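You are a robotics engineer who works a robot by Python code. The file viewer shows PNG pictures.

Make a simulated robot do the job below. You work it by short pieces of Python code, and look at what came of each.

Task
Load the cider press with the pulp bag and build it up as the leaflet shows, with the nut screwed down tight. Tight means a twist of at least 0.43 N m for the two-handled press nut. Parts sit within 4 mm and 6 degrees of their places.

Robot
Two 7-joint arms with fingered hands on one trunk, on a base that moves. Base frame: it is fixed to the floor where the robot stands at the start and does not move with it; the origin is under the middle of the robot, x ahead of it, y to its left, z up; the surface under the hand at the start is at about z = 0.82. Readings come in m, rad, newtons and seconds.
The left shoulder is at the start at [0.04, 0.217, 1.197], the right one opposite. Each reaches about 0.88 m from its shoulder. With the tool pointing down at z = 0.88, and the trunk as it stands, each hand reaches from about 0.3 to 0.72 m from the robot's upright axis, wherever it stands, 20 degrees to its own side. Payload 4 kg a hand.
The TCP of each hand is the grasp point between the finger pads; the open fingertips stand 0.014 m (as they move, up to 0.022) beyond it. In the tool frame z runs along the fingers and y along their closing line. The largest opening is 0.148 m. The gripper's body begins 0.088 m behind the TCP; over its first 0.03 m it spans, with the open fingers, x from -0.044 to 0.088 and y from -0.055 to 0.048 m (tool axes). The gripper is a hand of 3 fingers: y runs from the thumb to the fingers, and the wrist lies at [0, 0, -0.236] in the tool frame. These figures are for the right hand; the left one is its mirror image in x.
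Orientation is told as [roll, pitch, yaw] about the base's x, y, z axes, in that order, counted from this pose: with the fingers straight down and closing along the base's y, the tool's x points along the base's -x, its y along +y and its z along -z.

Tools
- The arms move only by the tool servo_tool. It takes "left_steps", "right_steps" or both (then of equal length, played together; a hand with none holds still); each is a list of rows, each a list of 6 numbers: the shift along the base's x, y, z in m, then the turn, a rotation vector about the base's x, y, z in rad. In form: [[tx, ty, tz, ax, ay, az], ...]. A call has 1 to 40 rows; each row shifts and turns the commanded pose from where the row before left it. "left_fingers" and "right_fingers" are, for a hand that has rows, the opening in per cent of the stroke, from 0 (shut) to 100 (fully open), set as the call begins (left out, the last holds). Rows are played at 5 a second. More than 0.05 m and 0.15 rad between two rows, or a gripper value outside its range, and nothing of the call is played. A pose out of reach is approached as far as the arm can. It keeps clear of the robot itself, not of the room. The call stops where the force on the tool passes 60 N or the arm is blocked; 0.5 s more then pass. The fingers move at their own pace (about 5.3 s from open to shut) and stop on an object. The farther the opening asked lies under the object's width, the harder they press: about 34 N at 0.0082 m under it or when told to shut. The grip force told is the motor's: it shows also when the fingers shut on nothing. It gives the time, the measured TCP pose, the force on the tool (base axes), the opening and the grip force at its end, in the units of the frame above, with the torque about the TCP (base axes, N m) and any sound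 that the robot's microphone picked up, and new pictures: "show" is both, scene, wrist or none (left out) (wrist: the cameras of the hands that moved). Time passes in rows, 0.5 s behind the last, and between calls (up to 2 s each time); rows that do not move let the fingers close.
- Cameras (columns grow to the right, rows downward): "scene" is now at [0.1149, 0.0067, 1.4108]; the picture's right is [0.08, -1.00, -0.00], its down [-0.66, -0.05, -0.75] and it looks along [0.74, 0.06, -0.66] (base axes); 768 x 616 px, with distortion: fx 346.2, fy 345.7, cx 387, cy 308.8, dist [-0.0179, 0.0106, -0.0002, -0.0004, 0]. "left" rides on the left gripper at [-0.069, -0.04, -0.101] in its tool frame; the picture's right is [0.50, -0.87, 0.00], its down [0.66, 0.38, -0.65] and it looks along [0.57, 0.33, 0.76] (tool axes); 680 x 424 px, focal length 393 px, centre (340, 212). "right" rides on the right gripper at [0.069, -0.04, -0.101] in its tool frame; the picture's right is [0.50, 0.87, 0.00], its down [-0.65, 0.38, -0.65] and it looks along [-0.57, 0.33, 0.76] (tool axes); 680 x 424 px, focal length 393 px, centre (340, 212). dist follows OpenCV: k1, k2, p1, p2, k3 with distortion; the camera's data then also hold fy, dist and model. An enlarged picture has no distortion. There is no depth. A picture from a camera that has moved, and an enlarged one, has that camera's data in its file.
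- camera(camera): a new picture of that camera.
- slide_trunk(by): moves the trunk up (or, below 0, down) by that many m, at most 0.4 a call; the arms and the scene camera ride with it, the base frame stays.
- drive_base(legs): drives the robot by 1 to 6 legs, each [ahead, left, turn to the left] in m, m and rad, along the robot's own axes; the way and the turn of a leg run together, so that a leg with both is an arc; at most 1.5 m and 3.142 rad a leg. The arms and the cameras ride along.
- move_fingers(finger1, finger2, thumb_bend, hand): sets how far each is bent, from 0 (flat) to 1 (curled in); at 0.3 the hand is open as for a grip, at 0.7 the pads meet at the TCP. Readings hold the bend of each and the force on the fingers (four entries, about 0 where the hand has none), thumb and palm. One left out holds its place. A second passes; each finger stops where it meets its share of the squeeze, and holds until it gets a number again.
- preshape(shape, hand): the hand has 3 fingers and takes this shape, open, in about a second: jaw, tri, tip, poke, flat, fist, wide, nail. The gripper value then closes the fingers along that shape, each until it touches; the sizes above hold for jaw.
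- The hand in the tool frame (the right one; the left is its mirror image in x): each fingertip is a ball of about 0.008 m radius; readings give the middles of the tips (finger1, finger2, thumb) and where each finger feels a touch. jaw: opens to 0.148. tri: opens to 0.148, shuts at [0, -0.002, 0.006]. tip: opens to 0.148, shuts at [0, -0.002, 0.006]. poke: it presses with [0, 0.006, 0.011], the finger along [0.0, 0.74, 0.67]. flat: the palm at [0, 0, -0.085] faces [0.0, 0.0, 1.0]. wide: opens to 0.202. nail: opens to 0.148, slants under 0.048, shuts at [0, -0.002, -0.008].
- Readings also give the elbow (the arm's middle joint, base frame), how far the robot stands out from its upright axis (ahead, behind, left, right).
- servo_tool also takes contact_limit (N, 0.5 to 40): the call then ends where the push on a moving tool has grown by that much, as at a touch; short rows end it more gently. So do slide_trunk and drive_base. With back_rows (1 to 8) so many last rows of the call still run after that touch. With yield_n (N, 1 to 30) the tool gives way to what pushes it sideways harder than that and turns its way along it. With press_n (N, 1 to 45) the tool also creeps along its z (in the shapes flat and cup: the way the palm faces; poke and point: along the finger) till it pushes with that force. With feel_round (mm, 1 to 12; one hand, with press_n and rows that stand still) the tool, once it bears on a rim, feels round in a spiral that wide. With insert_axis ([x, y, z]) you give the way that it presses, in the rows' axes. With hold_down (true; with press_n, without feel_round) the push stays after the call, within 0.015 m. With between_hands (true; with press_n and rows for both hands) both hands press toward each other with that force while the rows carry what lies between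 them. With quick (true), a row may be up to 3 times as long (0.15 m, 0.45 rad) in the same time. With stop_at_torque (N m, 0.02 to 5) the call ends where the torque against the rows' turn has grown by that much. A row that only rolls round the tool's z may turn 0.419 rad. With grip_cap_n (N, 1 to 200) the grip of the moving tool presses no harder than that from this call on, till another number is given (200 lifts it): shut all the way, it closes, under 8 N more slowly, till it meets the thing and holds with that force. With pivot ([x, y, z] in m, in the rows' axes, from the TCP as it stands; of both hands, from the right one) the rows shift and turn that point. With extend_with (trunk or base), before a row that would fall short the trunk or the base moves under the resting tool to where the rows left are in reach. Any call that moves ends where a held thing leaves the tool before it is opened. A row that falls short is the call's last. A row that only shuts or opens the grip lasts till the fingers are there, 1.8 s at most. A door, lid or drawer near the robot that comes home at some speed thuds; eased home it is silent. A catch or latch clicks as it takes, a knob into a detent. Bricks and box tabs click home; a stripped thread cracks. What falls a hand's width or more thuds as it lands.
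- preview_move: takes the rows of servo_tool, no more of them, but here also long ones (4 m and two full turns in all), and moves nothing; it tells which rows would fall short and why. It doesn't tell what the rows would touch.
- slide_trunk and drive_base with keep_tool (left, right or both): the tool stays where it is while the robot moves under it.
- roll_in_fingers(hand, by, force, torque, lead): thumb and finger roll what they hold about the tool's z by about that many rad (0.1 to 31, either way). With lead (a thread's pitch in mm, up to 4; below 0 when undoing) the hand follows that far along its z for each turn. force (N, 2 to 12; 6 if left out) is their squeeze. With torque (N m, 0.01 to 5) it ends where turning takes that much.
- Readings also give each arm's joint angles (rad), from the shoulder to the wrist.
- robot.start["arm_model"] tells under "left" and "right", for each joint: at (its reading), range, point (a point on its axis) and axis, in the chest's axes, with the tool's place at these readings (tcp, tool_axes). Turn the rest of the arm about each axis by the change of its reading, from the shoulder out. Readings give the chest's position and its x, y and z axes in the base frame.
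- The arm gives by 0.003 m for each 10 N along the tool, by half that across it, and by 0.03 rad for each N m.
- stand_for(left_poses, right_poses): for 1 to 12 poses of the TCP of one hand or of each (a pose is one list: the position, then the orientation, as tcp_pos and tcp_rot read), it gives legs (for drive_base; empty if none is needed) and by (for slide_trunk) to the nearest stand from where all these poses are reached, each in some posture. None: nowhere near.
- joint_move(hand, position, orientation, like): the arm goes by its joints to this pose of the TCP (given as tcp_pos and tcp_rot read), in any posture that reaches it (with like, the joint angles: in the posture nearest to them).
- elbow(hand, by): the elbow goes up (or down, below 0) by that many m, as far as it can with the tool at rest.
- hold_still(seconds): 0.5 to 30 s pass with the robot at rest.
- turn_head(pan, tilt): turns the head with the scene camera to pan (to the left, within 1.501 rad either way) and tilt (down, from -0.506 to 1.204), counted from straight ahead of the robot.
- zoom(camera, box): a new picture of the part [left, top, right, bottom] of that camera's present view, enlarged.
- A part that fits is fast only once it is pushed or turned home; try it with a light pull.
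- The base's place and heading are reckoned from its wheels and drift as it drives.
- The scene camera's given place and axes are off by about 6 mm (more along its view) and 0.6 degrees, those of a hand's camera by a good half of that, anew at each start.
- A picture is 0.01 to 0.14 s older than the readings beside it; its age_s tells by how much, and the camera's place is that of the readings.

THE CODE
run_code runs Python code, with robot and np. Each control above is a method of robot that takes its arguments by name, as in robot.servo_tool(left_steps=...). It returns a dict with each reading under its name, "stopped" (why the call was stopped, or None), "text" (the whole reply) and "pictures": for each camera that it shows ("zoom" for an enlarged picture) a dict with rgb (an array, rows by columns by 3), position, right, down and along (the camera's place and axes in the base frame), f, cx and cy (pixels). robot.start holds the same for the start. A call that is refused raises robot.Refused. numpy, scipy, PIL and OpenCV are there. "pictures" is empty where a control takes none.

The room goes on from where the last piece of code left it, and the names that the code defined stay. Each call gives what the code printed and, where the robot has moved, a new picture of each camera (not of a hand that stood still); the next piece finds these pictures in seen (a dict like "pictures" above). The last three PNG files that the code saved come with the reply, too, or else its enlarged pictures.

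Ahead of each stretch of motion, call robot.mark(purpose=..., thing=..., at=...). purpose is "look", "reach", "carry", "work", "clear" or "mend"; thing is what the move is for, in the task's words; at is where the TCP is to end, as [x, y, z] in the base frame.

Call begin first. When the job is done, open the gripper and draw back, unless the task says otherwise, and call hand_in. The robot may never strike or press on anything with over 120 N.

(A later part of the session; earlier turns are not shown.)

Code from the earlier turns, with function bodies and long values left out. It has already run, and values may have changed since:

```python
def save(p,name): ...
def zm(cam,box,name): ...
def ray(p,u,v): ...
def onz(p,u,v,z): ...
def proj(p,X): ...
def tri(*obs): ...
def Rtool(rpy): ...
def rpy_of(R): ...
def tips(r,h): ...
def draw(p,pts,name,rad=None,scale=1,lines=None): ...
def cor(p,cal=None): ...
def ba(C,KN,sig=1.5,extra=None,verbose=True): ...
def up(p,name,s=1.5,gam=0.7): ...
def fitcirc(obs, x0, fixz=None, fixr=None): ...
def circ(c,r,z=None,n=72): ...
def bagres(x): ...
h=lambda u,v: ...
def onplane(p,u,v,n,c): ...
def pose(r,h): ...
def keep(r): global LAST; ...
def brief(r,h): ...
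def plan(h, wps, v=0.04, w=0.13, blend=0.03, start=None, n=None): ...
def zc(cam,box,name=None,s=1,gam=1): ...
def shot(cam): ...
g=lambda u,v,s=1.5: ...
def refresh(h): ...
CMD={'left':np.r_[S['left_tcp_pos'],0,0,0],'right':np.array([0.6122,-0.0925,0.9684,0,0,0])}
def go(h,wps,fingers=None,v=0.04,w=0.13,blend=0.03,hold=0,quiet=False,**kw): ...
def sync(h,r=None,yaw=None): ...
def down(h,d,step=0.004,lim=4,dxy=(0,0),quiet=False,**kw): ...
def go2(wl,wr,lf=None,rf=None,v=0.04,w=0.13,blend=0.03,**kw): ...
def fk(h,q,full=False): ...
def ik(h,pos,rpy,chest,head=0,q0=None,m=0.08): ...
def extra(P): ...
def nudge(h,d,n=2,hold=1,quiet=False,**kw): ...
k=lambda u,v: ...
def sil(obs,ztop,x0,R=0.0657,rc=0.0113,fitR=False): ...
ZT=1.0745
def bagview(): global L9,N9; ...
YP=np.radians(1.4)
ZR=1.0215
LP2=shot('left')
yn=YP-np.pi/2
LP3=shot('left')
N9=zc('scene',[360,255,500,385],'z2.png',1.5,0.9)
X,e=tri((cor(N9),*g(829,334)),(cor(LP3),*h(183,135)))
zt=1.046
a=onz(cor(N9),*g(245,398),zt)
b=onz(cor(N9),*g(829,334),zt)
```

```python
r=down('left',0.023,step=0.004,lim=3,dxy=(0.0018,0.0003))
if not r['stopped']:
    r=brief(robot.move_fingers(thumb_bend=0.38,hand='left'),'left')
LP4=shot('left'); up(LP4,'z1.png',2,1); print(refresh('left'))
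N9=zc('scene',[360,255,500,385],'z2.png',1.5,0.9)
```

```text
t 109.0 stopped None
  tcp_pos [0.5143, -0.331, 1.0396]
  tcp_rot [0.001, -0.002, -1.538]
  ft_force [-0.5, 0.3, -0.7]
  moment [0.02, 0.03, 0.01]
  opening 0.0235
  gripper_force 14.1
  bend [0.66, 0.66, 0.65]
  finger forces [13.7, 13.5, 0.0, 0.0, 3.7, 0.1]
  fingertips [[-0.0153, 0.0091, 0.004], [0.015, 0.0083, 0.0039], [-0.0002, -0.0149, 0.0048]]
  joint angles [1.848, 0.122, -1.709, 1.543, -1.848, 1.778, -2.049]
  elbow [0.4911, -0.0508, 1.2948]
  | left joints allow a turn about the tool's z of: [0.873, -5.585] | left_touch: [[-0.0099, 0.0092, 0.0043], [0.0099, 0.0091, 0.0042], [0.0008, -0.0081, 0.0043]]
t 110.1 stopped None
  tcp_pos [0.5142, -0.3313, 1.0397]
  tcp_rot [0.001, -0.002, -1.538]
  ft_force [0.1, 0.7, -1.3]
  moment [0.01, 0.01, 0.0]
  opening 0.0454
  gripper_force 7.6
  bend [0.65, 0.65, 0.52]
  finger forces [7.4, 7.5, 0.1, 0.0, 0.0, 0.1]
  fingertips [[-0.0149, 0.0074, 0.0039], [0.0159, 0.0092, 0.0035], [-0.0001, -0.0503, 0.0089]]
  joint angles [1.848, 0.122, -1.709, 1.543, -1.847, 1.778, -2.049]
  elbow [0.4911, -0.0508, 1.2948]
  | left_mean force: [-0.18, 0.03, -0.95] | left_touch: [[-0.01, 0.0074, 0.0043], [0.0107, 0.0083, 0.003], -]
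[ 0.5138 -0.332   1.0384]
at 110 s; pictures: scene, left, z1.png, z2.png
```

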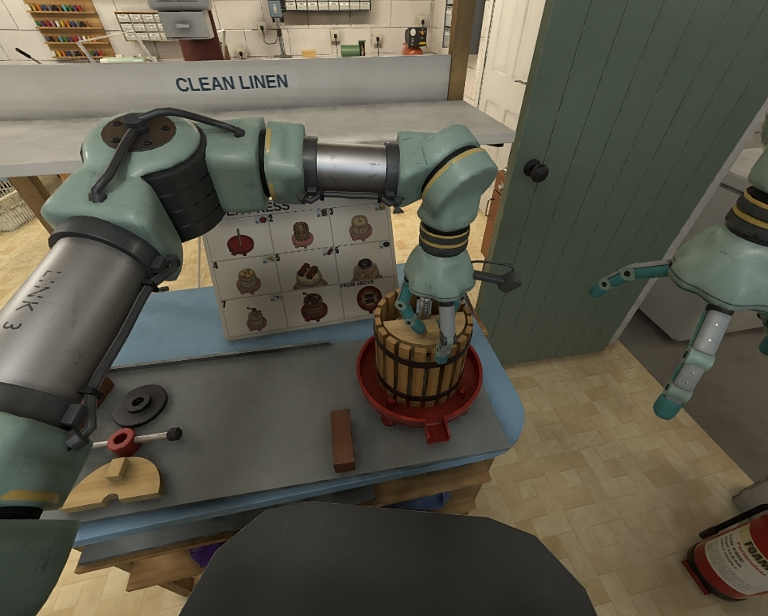

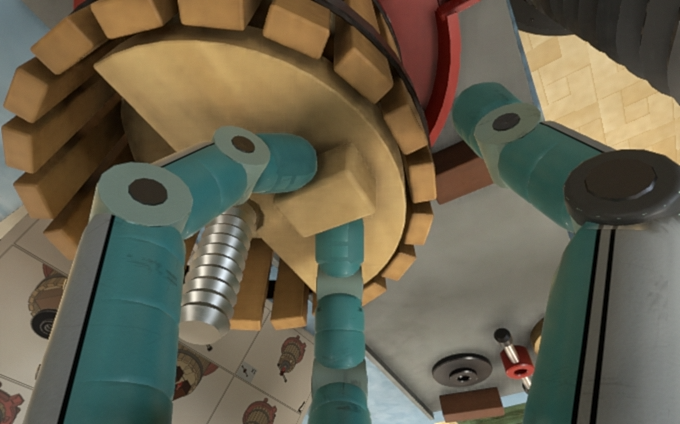

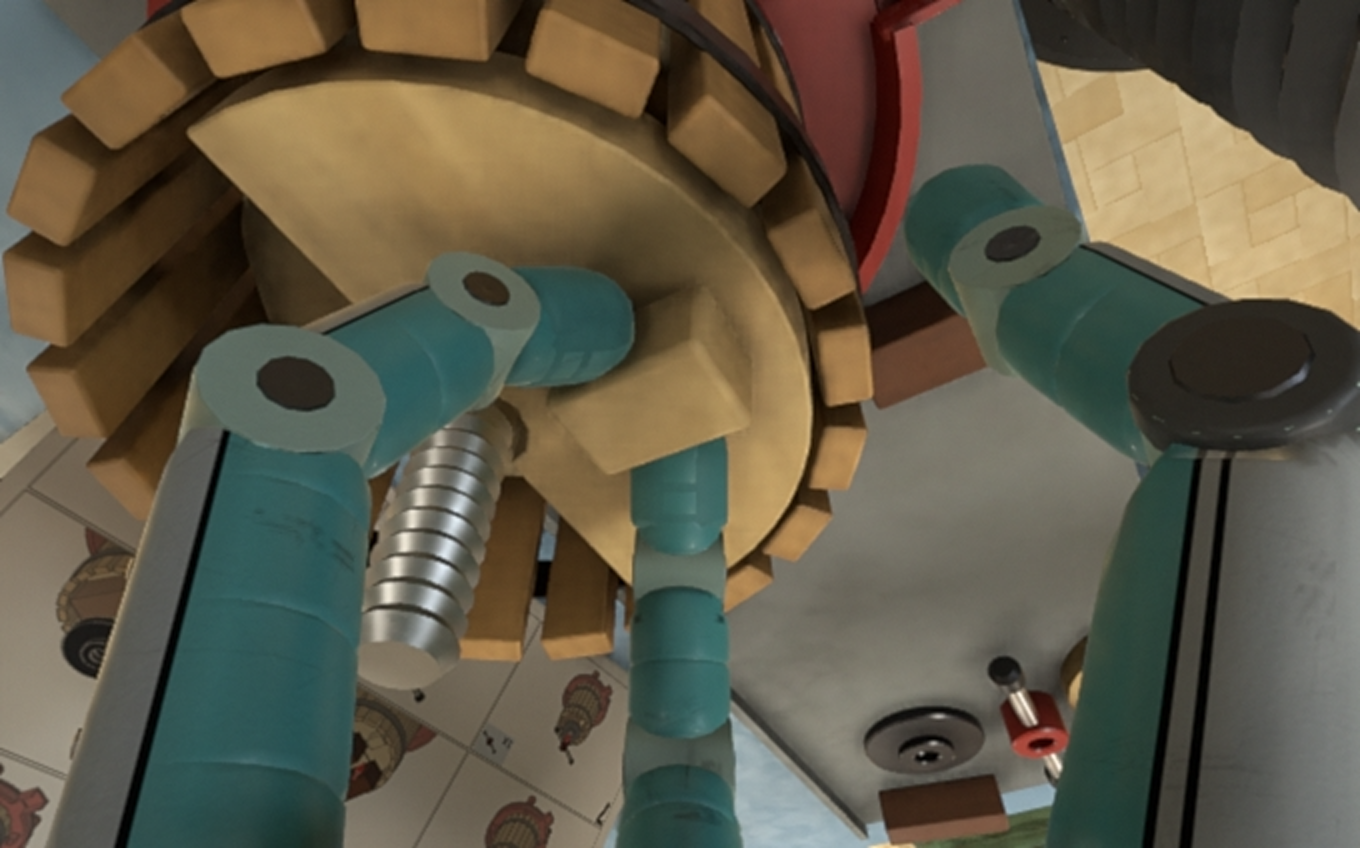

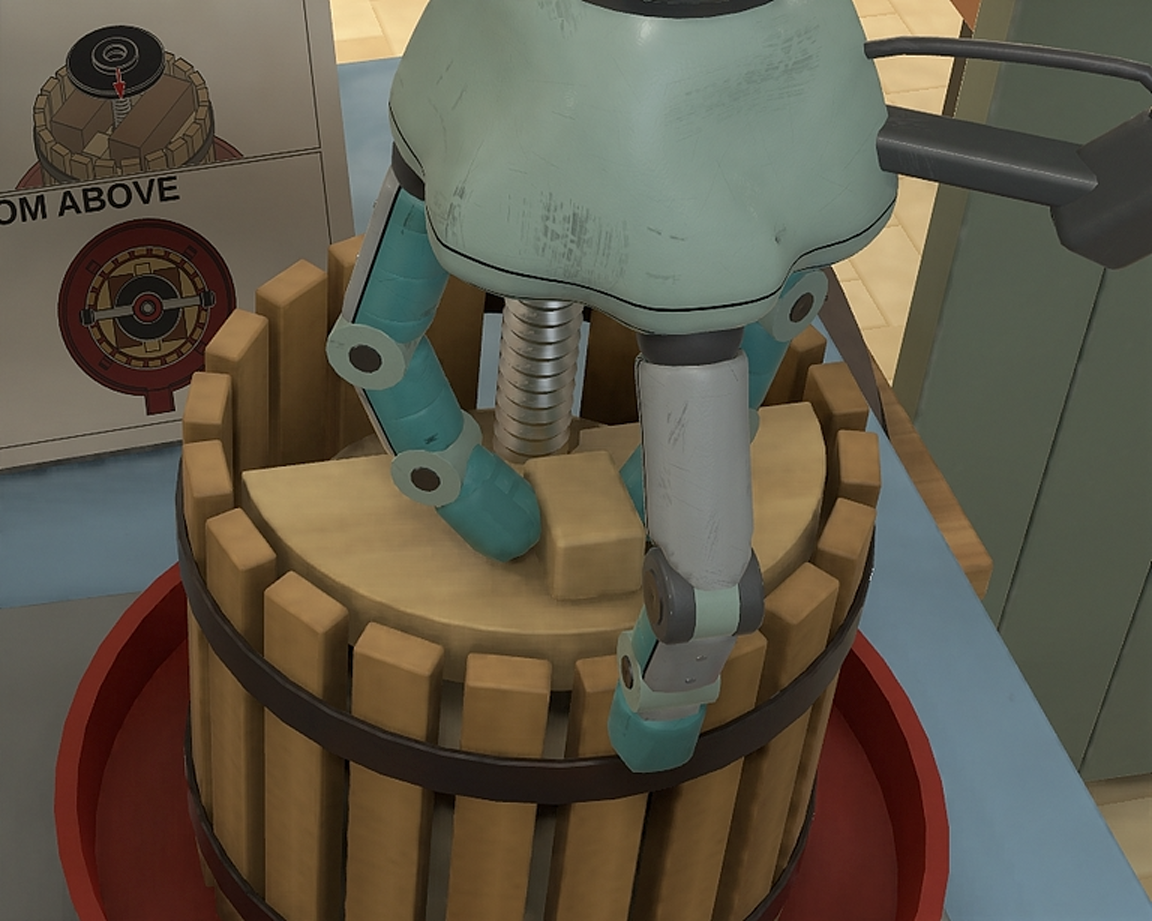

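```python
r=down('left',0.034,step=0.004,lim=3)
LP4=shot('left'); up(LP4,'z1.png',2,1); print(refresh('left'))
N9=zc('scene',[360,255,500,385],'z2.png',1.5,0.9)
```

```text
t 112.7 stopped stopped in row 9 (left hand): the force on the tool changed by as much as was asked; the commanded pose now lies on the row's line, as far along as the tool got
  tcp_pos [0.512, -0.3307, 1.0092]
  tcp_rot [0.001, -0.002, -1.538]
  ft_force [-0.1, 0.7, -0.1]
  moment [-0.01, 0.01, -0.02]
  opening 0.0458
  gripper_force 7.9
  bend [0.66, 0.66, 0.52]
  finger forces [7.8, 8.0, 0.0, 0.1, 0.1, 0.0]
  fingertips [[-0.0149, 0.0074, 0.0039], [0.0149, 0.0078, 0.0035], [-0.0001, -0.0503, 0.0089]]
  joint angles [1.798, 0.124, -1.73, 1.566, -1.878, 1.731, -2.007]
  elbow [0.4957, -0.0476, 1.2805]
  | left joints allow a turn about the tool's z of: [0.873, -5.585] | stopped in row 9 (left hand): the force on the tool changed by as much as was asked; the commanded pose now lies on the row's line, as far along as the tool got | left_touch: [[-0.0103, 0.0079, 0.0035], [0.0102, 0.0077, 0.0041], -]
[ 0.5118 -0.3303  1.0095]
at 113 s; pictures: scene, left, z1.png, z2.png
```

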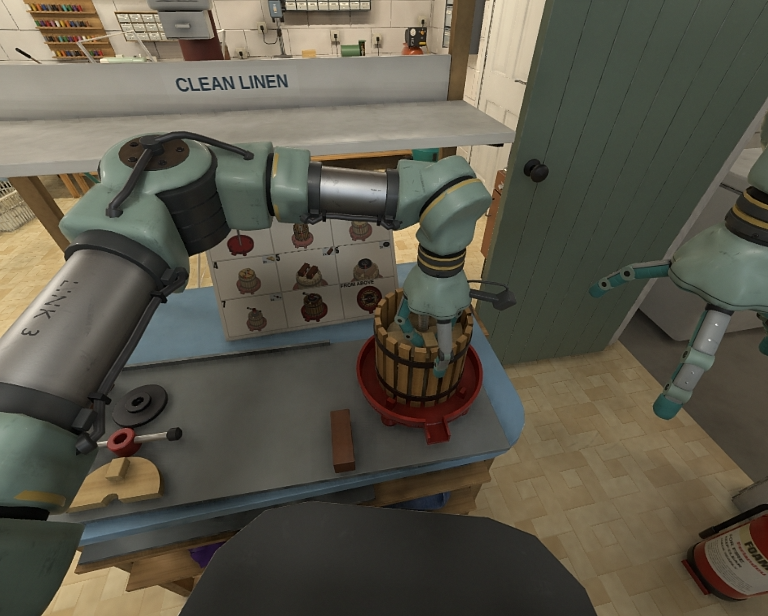

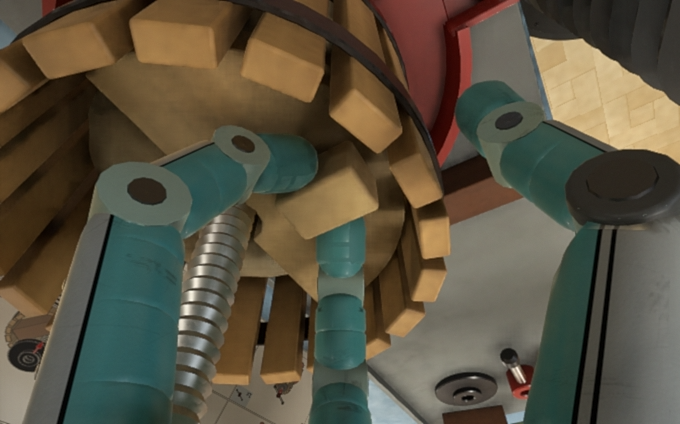

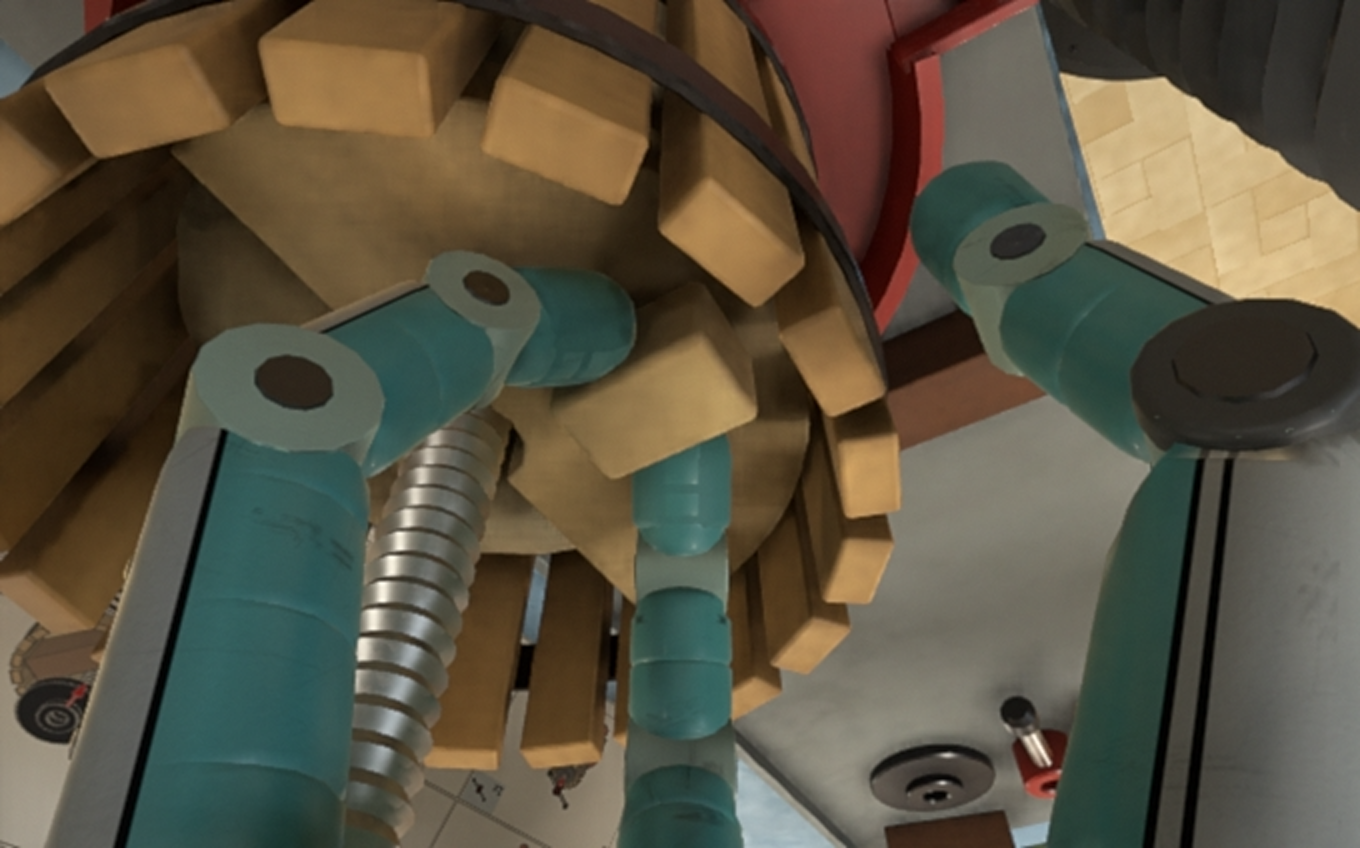

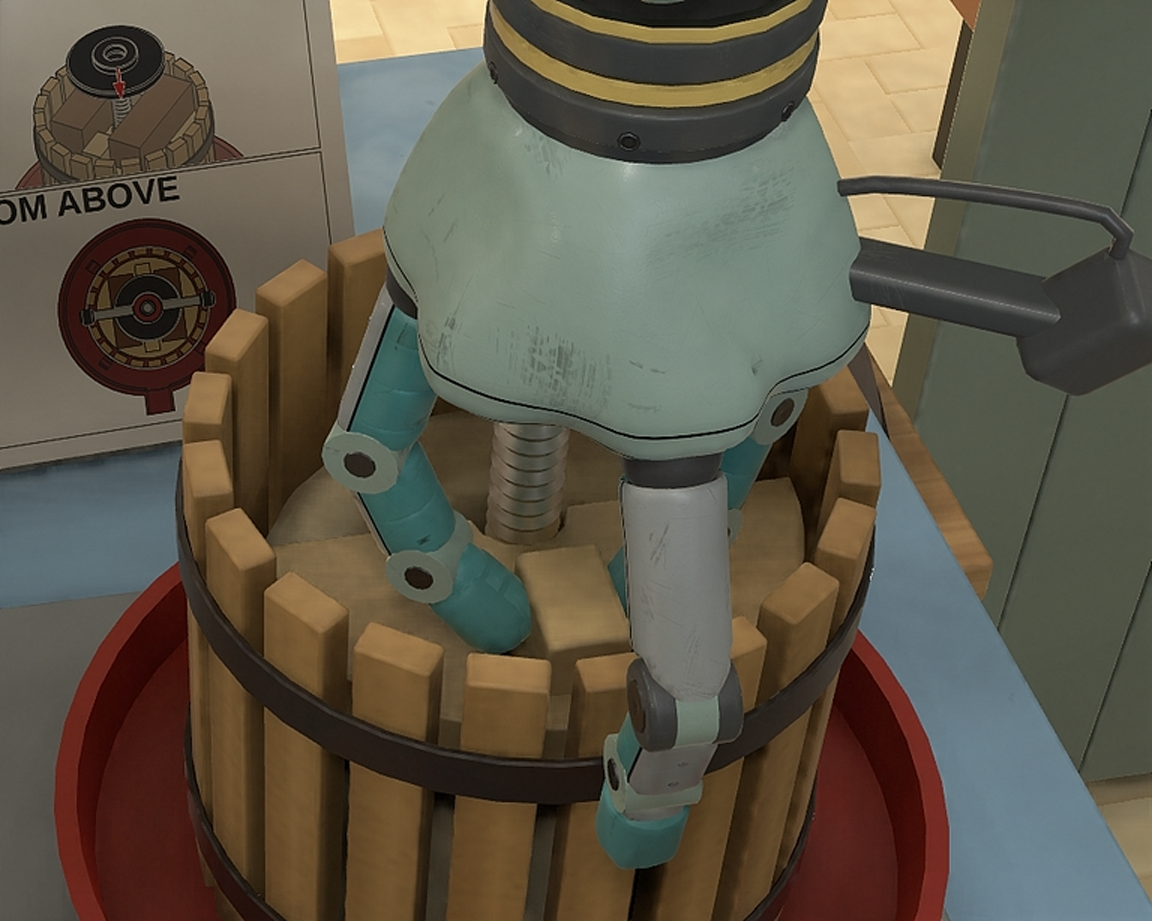

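```python
X,e=tri((cor(N9),*g(789,478)),(cor(LP4),*h(171,150))); print('corner',X,e)
zt=X[2]
a=onz(cor(N9),*g(276,547),zt); b=onz(cor(N9),*g(789,478),zt); print(a,b,np.degrees(np.arctan2(b[0]-a[0],a[1]-b[1])))
a=onz(cor(LP4),*h(635,602),zt); b=onz(cor(LP4),*h(171,150),zt); print(a,b,np.degrees(np.arctan2(b[0]-a[0],a[1]-b[1])),onz(cor(LP4),*h(507,480),zt),onz(cor(N9),*g(568,507),zt))
NP=zc('scene',[52,430,178,525],'z1.png',1.5,0.9)
```

```text
corner [ 0.5627 -0.397   0.995 ] [0.0004 0.0004]
[ 0.5578 -0.2692  0.995 ] [ 0.5632 -0.397   0.995 ] 2.421088010843762
[ 0.5566 -0.2673  0.995 ] [ 0.5623 -0.3971  0.995 ] 2.511881633341285 [ 0.5592 -0.3161  0.995 ] [ 0.5611 -0.3411  0.995 ]
at 113 s; pictures: z1.png
```

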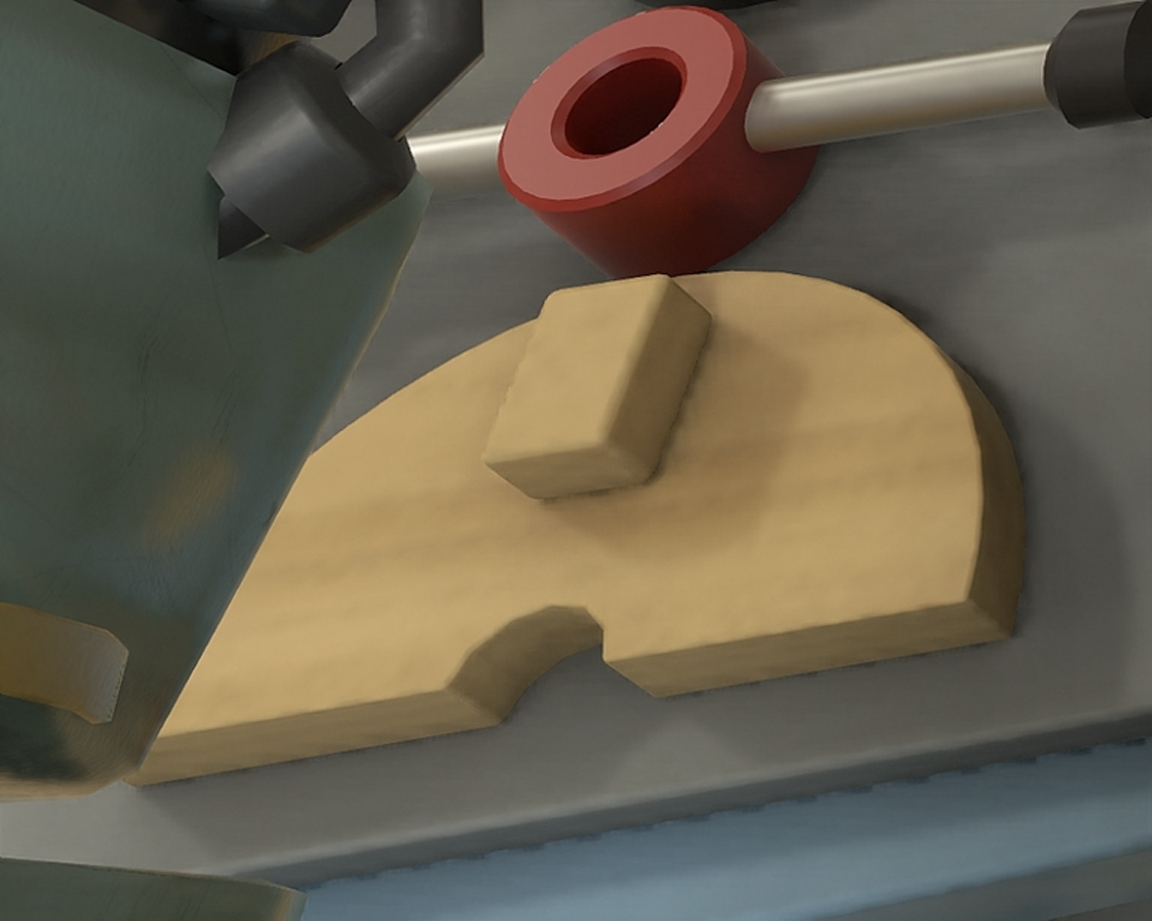

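```python
a=onz(cor(NP),*g(158,739),.8489); b=onz(cor(NP),*g(968,600),.8489); yp2=np.arctan2(b[0]-a[0],a[1]-b[1])
m=(onz(cor(NP),*g(444,687),.8489)+onz(cor(NP),*g(605,661),.8489))/2; print(m,np.degrees(yp2),'nut',onz(cor(NP),*g(620,103),.8625))
G2=m[:2]+0.047*np.array([np.cos(yp2),np.sin(yp2)])+[0.0005,0.0005]
r=nudge('left',[0.0003,-0.001,-0.001,0,0,-0.015],n=1,hold=0,quiet=True)
robot.mark(purpose='clear',thing='first half plate',at=[0.512,-0.331,1.10])
r=brief(robot.move_fingers(finger1=0.59,finger2=0.59,hand='left'),'left')
if max(r['left_finger forces'])<1 and abs(r['left_fingertips'][0][0])>0.021:
    robot.mark(purpose='reach',thing='second half plate',at=[G2[0],G2[1],0.865])
    r=go('left',[[0.512,-0.331,1.06,yn]],v=0.02,blend=0.008,quiet=True)
    y2=np.pi/2+yp2
    r=go('left',[[0.495,-0.33,1.115,yn],[0.47,-0.12,1.11,-0.1],[G2[0],G2[1]-0.01,0.99,y2],[G2[0],G2[1],0.895,y2]],fingers=28,v=0.035,w=0.145,blend=0.02)
    LP1=shot('left'); up(LP1,'z1.png',2,1); print(refresh('left'))
    N9=zc('scene',[365,275,485,371],'z2.png',1.5,0.7)
```

```text
[0.404  0.1803 0.8489] 1.8758761167185027 nut [0.5001 0.1974 0.8625]
t 114.5 stopped None
  tcp_pos [0.5122, -0.332, 1.0104]
  tcp_rot [0.001, -0.003, -1.557]
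  ft_force [0.5, 0.6, 4.6]
  moment [0.0, -0.09, 0.07]
  opening 0.0714
  gripper_force 2.3
  bend [0.59, 0.59, 0.39]
  finger forces [2.2, 2.1, 0.0, 0.0, 0.0, 0.1]
  fingertips [[-0.0243, 0.0141, 0.006], [0.0242, 0.0141, 0.0062], [-0.0005, -0.0691, 0.0057]]
  joint angles [1.799, 0.12, -1.731, 1.564, -1.878, 1.73, -2.023]
  elbow [0.4957, -0.0476, 1.2805]
  | left_mean force: [0.1, 0.13, 1.51] | left_touch: [[-0.022, 0.0131, 0.0148], [0.0243, 0.0127, 0.0149], -]
at 115 s; pictures: scene, left
```

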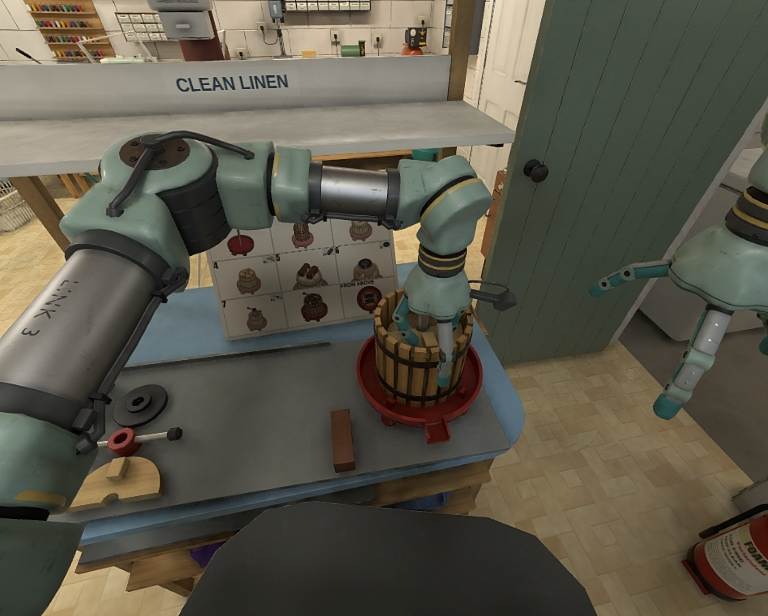

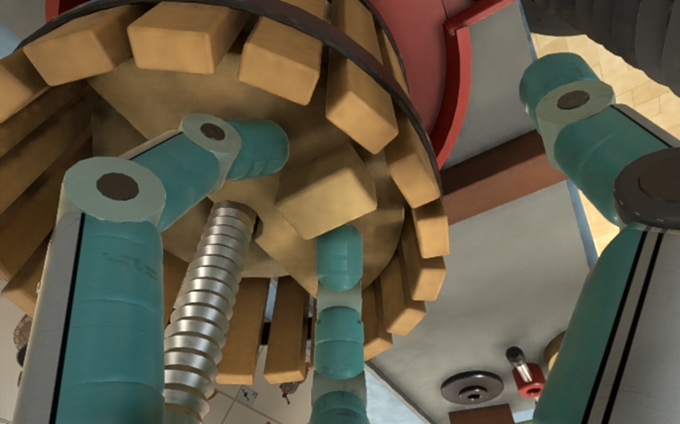

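```python
ZPL=0.995
r=go('left',[[0.512,-0.332,1.05,yn]],v=0.02,blend=0.008,quiet=True)
robot.mark(purpose='reach',thing='second half plate',at=[G2[0],G2[1],0.866])
y2=np.pi/2+yp2
r=go('left',[[0.495,-0.33,1.118,yn],[0.47,-0.12,1.11,-0.1],[G2[0],G2[1]-0.01,0.99,y2],[G2[0],G2[1],0.895,y2]],fingers=28,v=0.035,w=0.145,blend=0.02)
LP1=shot('left'); up(LP1,'z1.png',2,1); print(refresh('left'))
N9=zc('scene',[365,275,485,371],'z2.png',1.5,0.7)
```

```text
t 115.6 stopped stopped in row 3 (left hand): the held thing left the tool; the commanded pose is now the measured one
  tcp_pos [0.512, -0.3316, 1.0439]
  tcp_rot [0.0, -0.001, -1.546]
  ft_force [-0.2, -0.2, 0.2]
  moment [-0.05, -0.02, -0.02]
  opening 0.072
  gripper_force 0.1
  bend [0.59, 0.59, 0.39]
  finger forces [0.0, 0.0, 0.1, 0.0, 0.0, 0.0]
  fingertips [[-0.0253, 0.0143, 0.0063], [0.0248, 0.0136, 0.0057], [-0.0005, -0.0691, 0.0057]]
  joint angles [1.862, 0.117, -1.714, 1.536, -1.833, 1.778, -2.061]
  elbow [0.4878, -0.0537, 1.2987]
  | left joints allow a turn about the tool's z of: [0.873, -5.585] | stopped in row 3 (left hand): the held thing left the tool; the commanded pose is now the measured one
  cmd [ 0.512  -0.3316  1.0439  0.     -0.001  -1.546 ]
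t 122.6 stopped None
  tcp_pos [0.4531, 0.1817, 0.8967]
  tcp_rot [0.005, 0.002, 1.601]
  ft_force [0.1, -0.4, 0.2]
  moment [0.03, 0.0, 0.0]
  opening 0.0416
  gripper_force 0.1
  bend [0.59, 0.59, 0.59]
  finger forces [0.1, 0.0, 0.0, 0.0, 0.1, 0.0]
  fingertips [[-0.0253, 0.0143, 0.0063], [0.0255, 0.0144, 0.0052], [-0.0002, -0.0292, 0.0066]]
  joint angles [1.557, 1.581, -1.798, 2.19, -2.204, 1.644, 0.382]
  elbow [0.2487, 0.365, 1.195]
  | left joints allow a turn about the tool's z of: [3.316, -2.618]
  cmd [0.4515 0.1824 0.895  0.     0.     1.6035]
[0.4535 0.1821 0.8976]
at 123 s; pictures: scene, left, z1.png, z2.png
```

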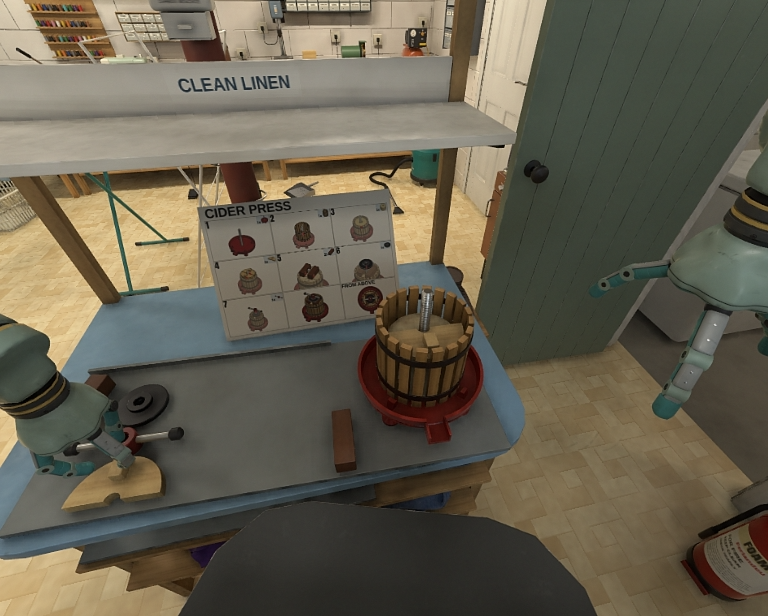

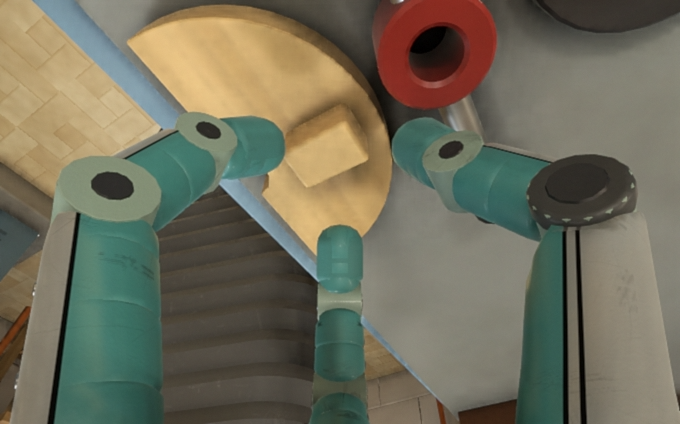

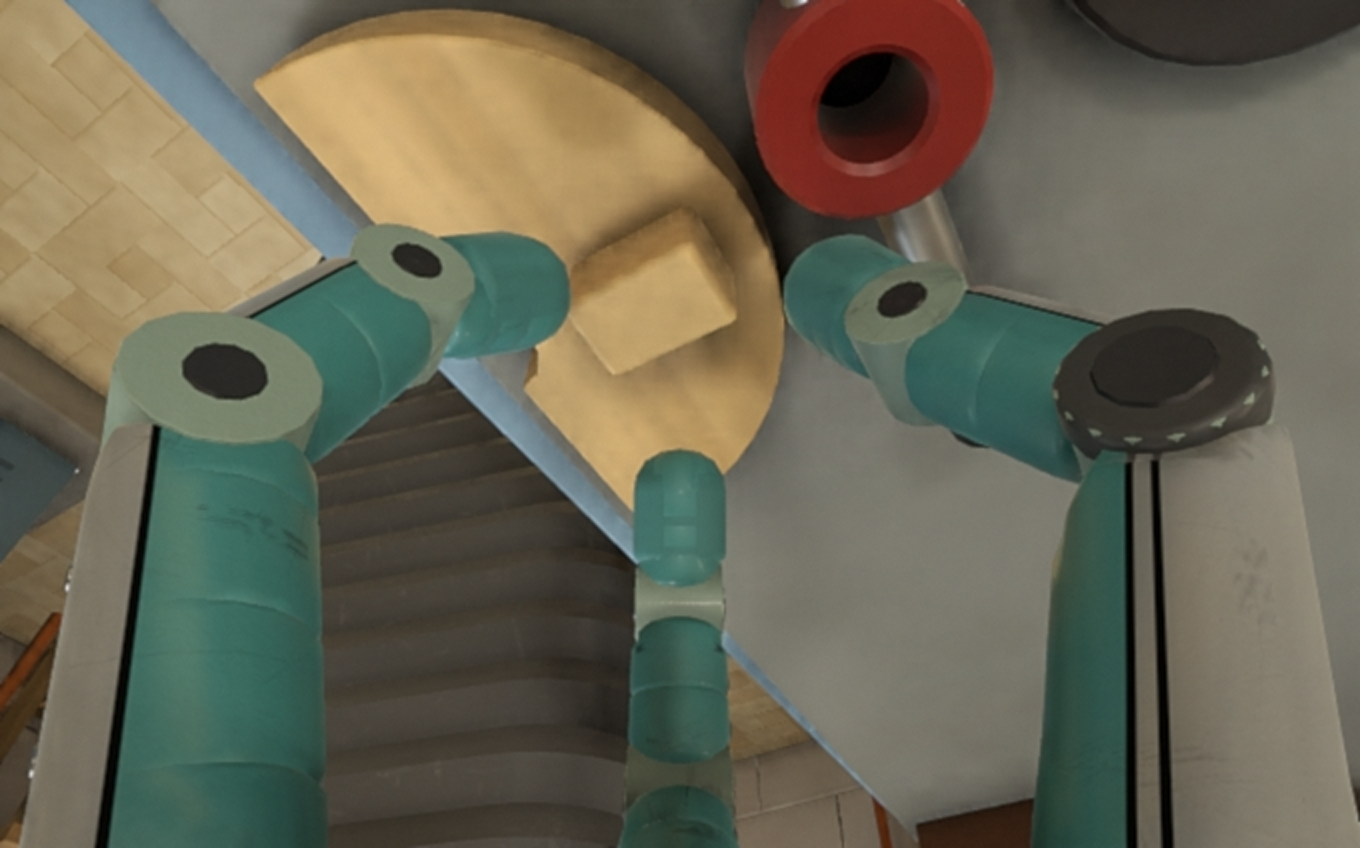

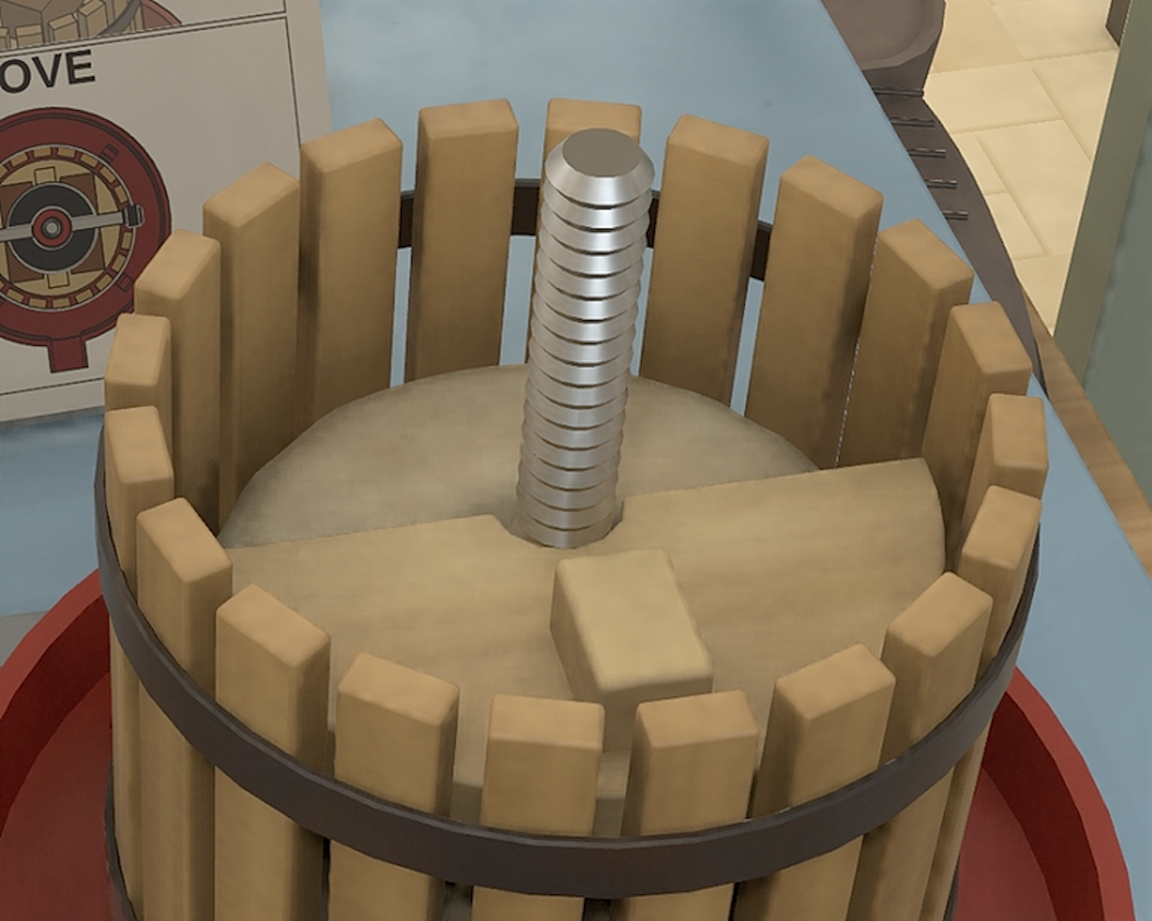

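```python
c=cor(LP1)
K=np.array([onz(c,*h(*uv),.8665) for uv in [(566,310),(614,376),(737,318),(692,238)]]); print(K,K.mean(0))
print('nut',onz(c,*h(874,107),.8625))
print('plate1',onz(cor(N9),*g(924,457),ZPL),onz(cor(N9),*g(228,548),ZPL),onz(cor(N9),*g(496,515),ZPL),onz(cor(N9),*g(623,497),ZPL),'spindle',onz(cor(N9),*g(601,152),ZT))
T=refresh('left'); tgt=K.mean(0)[:2]+[0.0025,0]
d=(tgt-T[:2])*0.6+(tgt-CMD['left'][:2])*0.4; print(tgt,d)
r=go('left',[[CMD['left'][0]+d[0],CMD['left'][1]+d[1],0.8645,y2]],v=0.012,blend=0.005)
r=brief(robot.servo_tool(left_steps=[[0]*6]*5,left_fingers=4,grip_cap_n=14),'left')
LP2=shot('left'); up(LP2,'z1.png',2,1); print(refresh('left'))
yf=YP+np.pi/2
WP=[[CMD['left'][0]-0.002,CMD['left'][1],0.93,y2],[0.50,0.0,1.10,yf],[0.56,-0.18,1.13,yf],[0.618,-0.329,1.125,yf],[0.6145,-0.329,1.064,yf]]
rows,E=plan('left',WP,0.03,0.145,0.015,start=CMD['left']); print(len(rows),robot.preview_move(left_steps=rows)['text'])
```

```text
[[0.4333 0.1897 0.8665]
 [0.4332 0.1711 0.8665]
 [0.4625 0.172  0.8665]
 [0.4627 0.1918 0.8665]] [0.4479 0.1811 0.8665]
nut [0.5006 0.1971 0.8625]
plate1 [ 0.5635 -0.3973  0.995 ] [ 0.5584 -0.2688  0.995 ] [ 0.5599 -0.3174  0.995 ] [ 0.5611 -0.3408  0.995 ] spindle [ 0.5632 -0.3309  1.0745]
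[0.4504 0.1811] [-0.0022 -0.0011]
t 124.0 stopped None
  tcp_pos [0.4499, 0.1798, 0.8655]
  tcp_rot [0.003, 0.0, 1.599]
  ft_force [-0.5, -1.1, 2.3]
  moment [0.01, 0.0, -0.05]
  opening 0.0409
  gripper_force 0.0
  bend [0.59, 0.59, 0.59]
  finger forces [1.6, 0.0, 0.1, 0.0, 1.3, 0.0]
  fingertips [[-0.0253, 0.0143, 0.0063], [0.0255, 0.0144, 0.0052], [-0.0002, -0.0292, 0.0066]]
  joint angles [1.485, 1.56, -1.845, 2.176, -2.225, 1.518, 0.457]
  elbow [0.2555, 0.3635, 1.1928]
  | left joints allow a turn about the tool's z of: [3.316, -2.443] | left_touch: [[-0.0248, 0.0127, 0.0149], -, [-0.0051, -0.0366, 0.0024]]
  cmd [0.4492 0.1813 0.8645 0.     0.     1.6035]
t 125.9 stopped None
  tcp_pos [0.4494, 0.1808, 0.8635]
  tcp_rot [0.005, 0.002, 1.601]
  ft_force [0.4, 1.2, 0.4]
  moment [0.0, 0.02, 0.02]
  opening 0.022
  gripper_force 14.1
  bend [0.66, 0.66, 0.65]
  finger forces [12.1, 11.1, 0.0, 0.0, 7.8, 0.1]
  fingertips [[-0.0149, 0.0071, 0.0039], [0.0147, 0.0066, 0.0039], [0.0002, -0.0132, 0.0035]]
  joint angles [1.484, 1.56, -1.845, 2.176, -2.225, 1.515, 0.457]
  elbow [0.2519, 0.3643, 1.1868]
  | left joints allow a turn about the tool's z of: [3.316, -2.443] | left_mean force: [0.04, 0.13, 1.63] | left_touch: [[-0.0096, 0.0067, 0.0046], [0.0105, 0.0068, 0.0045], [0.0007, -0.0091, 0.0046]]
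[0.4506 0.1802 0.8648]
27 every row is in reach
left fingertips at the last pose, as now bent (base frame): [[0.608, -0.315, 1.06], [0.609, -0.345, 1.06], [0.629, -0.329, 1.06]]
at 126 s; pictures: scene, left, z1.png
```

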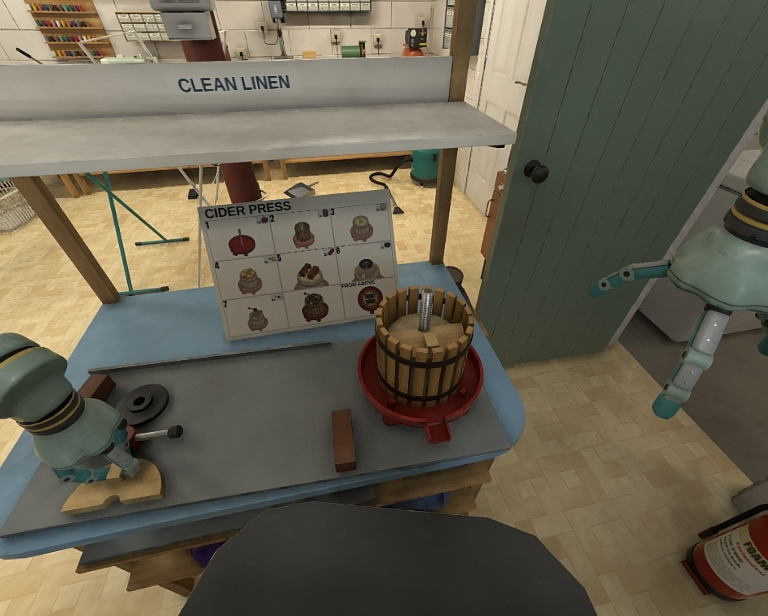

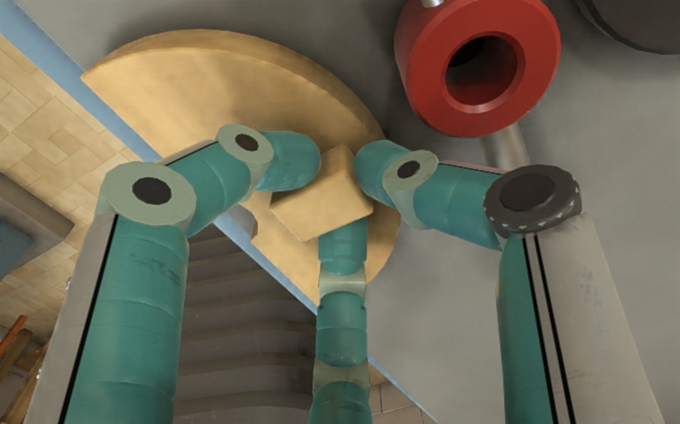

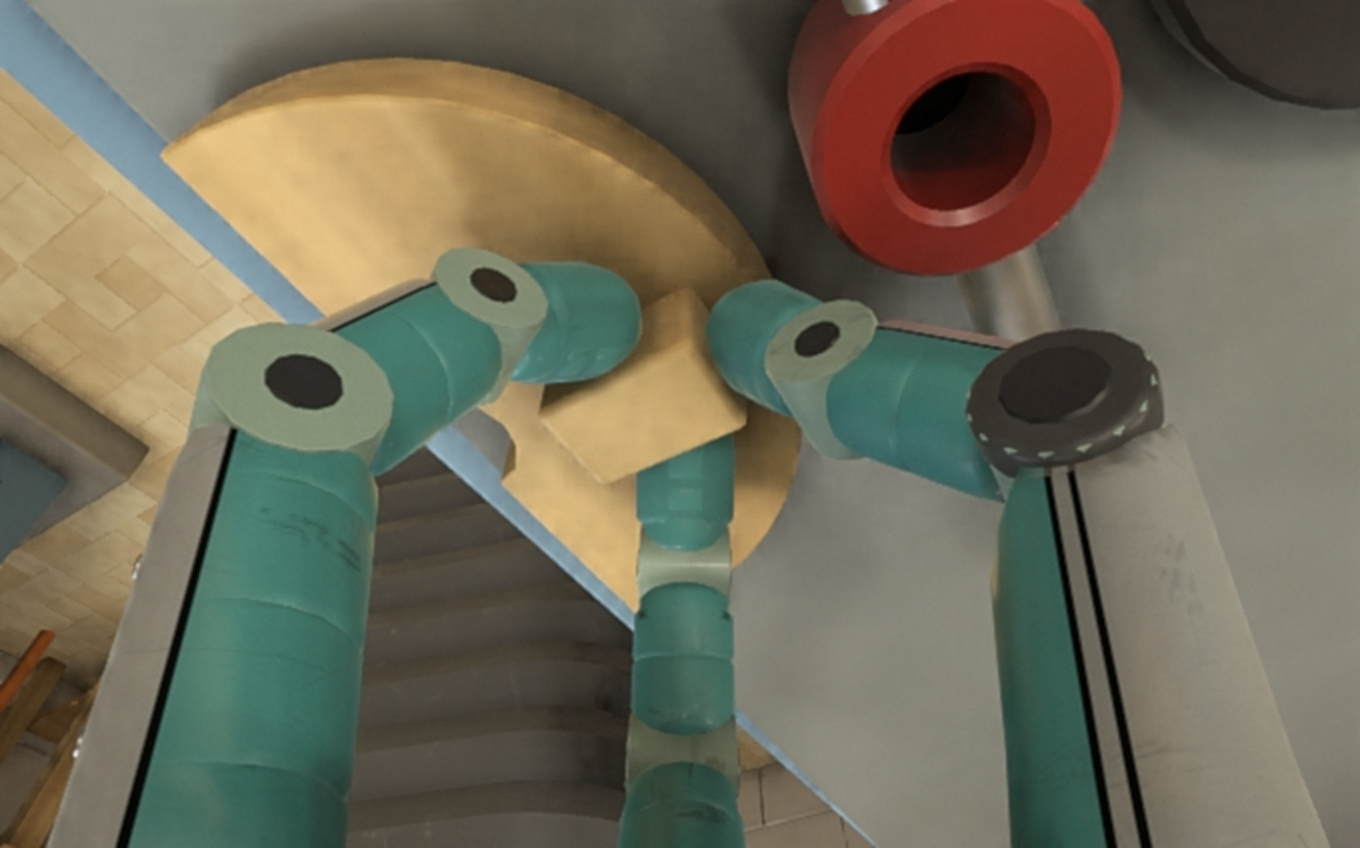

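```python
robot.mark(purpose='carry',thing='second half plate',at=[0.614,-0.329,1.010])
r=go('left',WP,v=0.03,w=0.145,blend=0.015,hold=1)
LP3=shot('left'); up(LP3,'z1.png',2,1); print(refresh('left'))
N9=zc('scene',[355,250,485,354],'z2.png',1.5,0.9)
```

```text
t 132.7 stopped None
  tcp_pos [0.6168, -0.3281, 1.0615]
  tcp_rot [0.002, -0.001, 1.593]
  ft_force [-0.6, -0.2, -0.3]
  moment [-0.01, -0.01, 0.0]
  opening 0.0219
  gripper_force 13.3
  bend [0.66, 0.66, 0.65]
  finger forces [14.4, 13.9, 0.1, 0.2, 2.8, 0.1]
  fingertips [[-0.0148, 0.0091, 0.0049], [0.0144, 0.0091, 0.0039], [0.0002, -0.0132, 0.0035]]
  joint angles [1.794, 0.052, -1.632, 1.051, -2.019, 2.005, 0.579]
  elbow [0.4897, -0.0743, 1.2746]
  | left joints allow a turn about the tool's z of: [3.491, -2.793] | left_touch: [[-0.0099, 0.0097, 0.0048], [0.0096, 0.0095, 0.0044], [-0.0001, -0.0087, 0.0065]]
  cmd [ 0.6145 -0.329   1.064   0.      0.      1.5952]
[ 0.6176 -0.3281  1.0625]
at 133 s; pictures: scene, left, z1.png, z2.png
```

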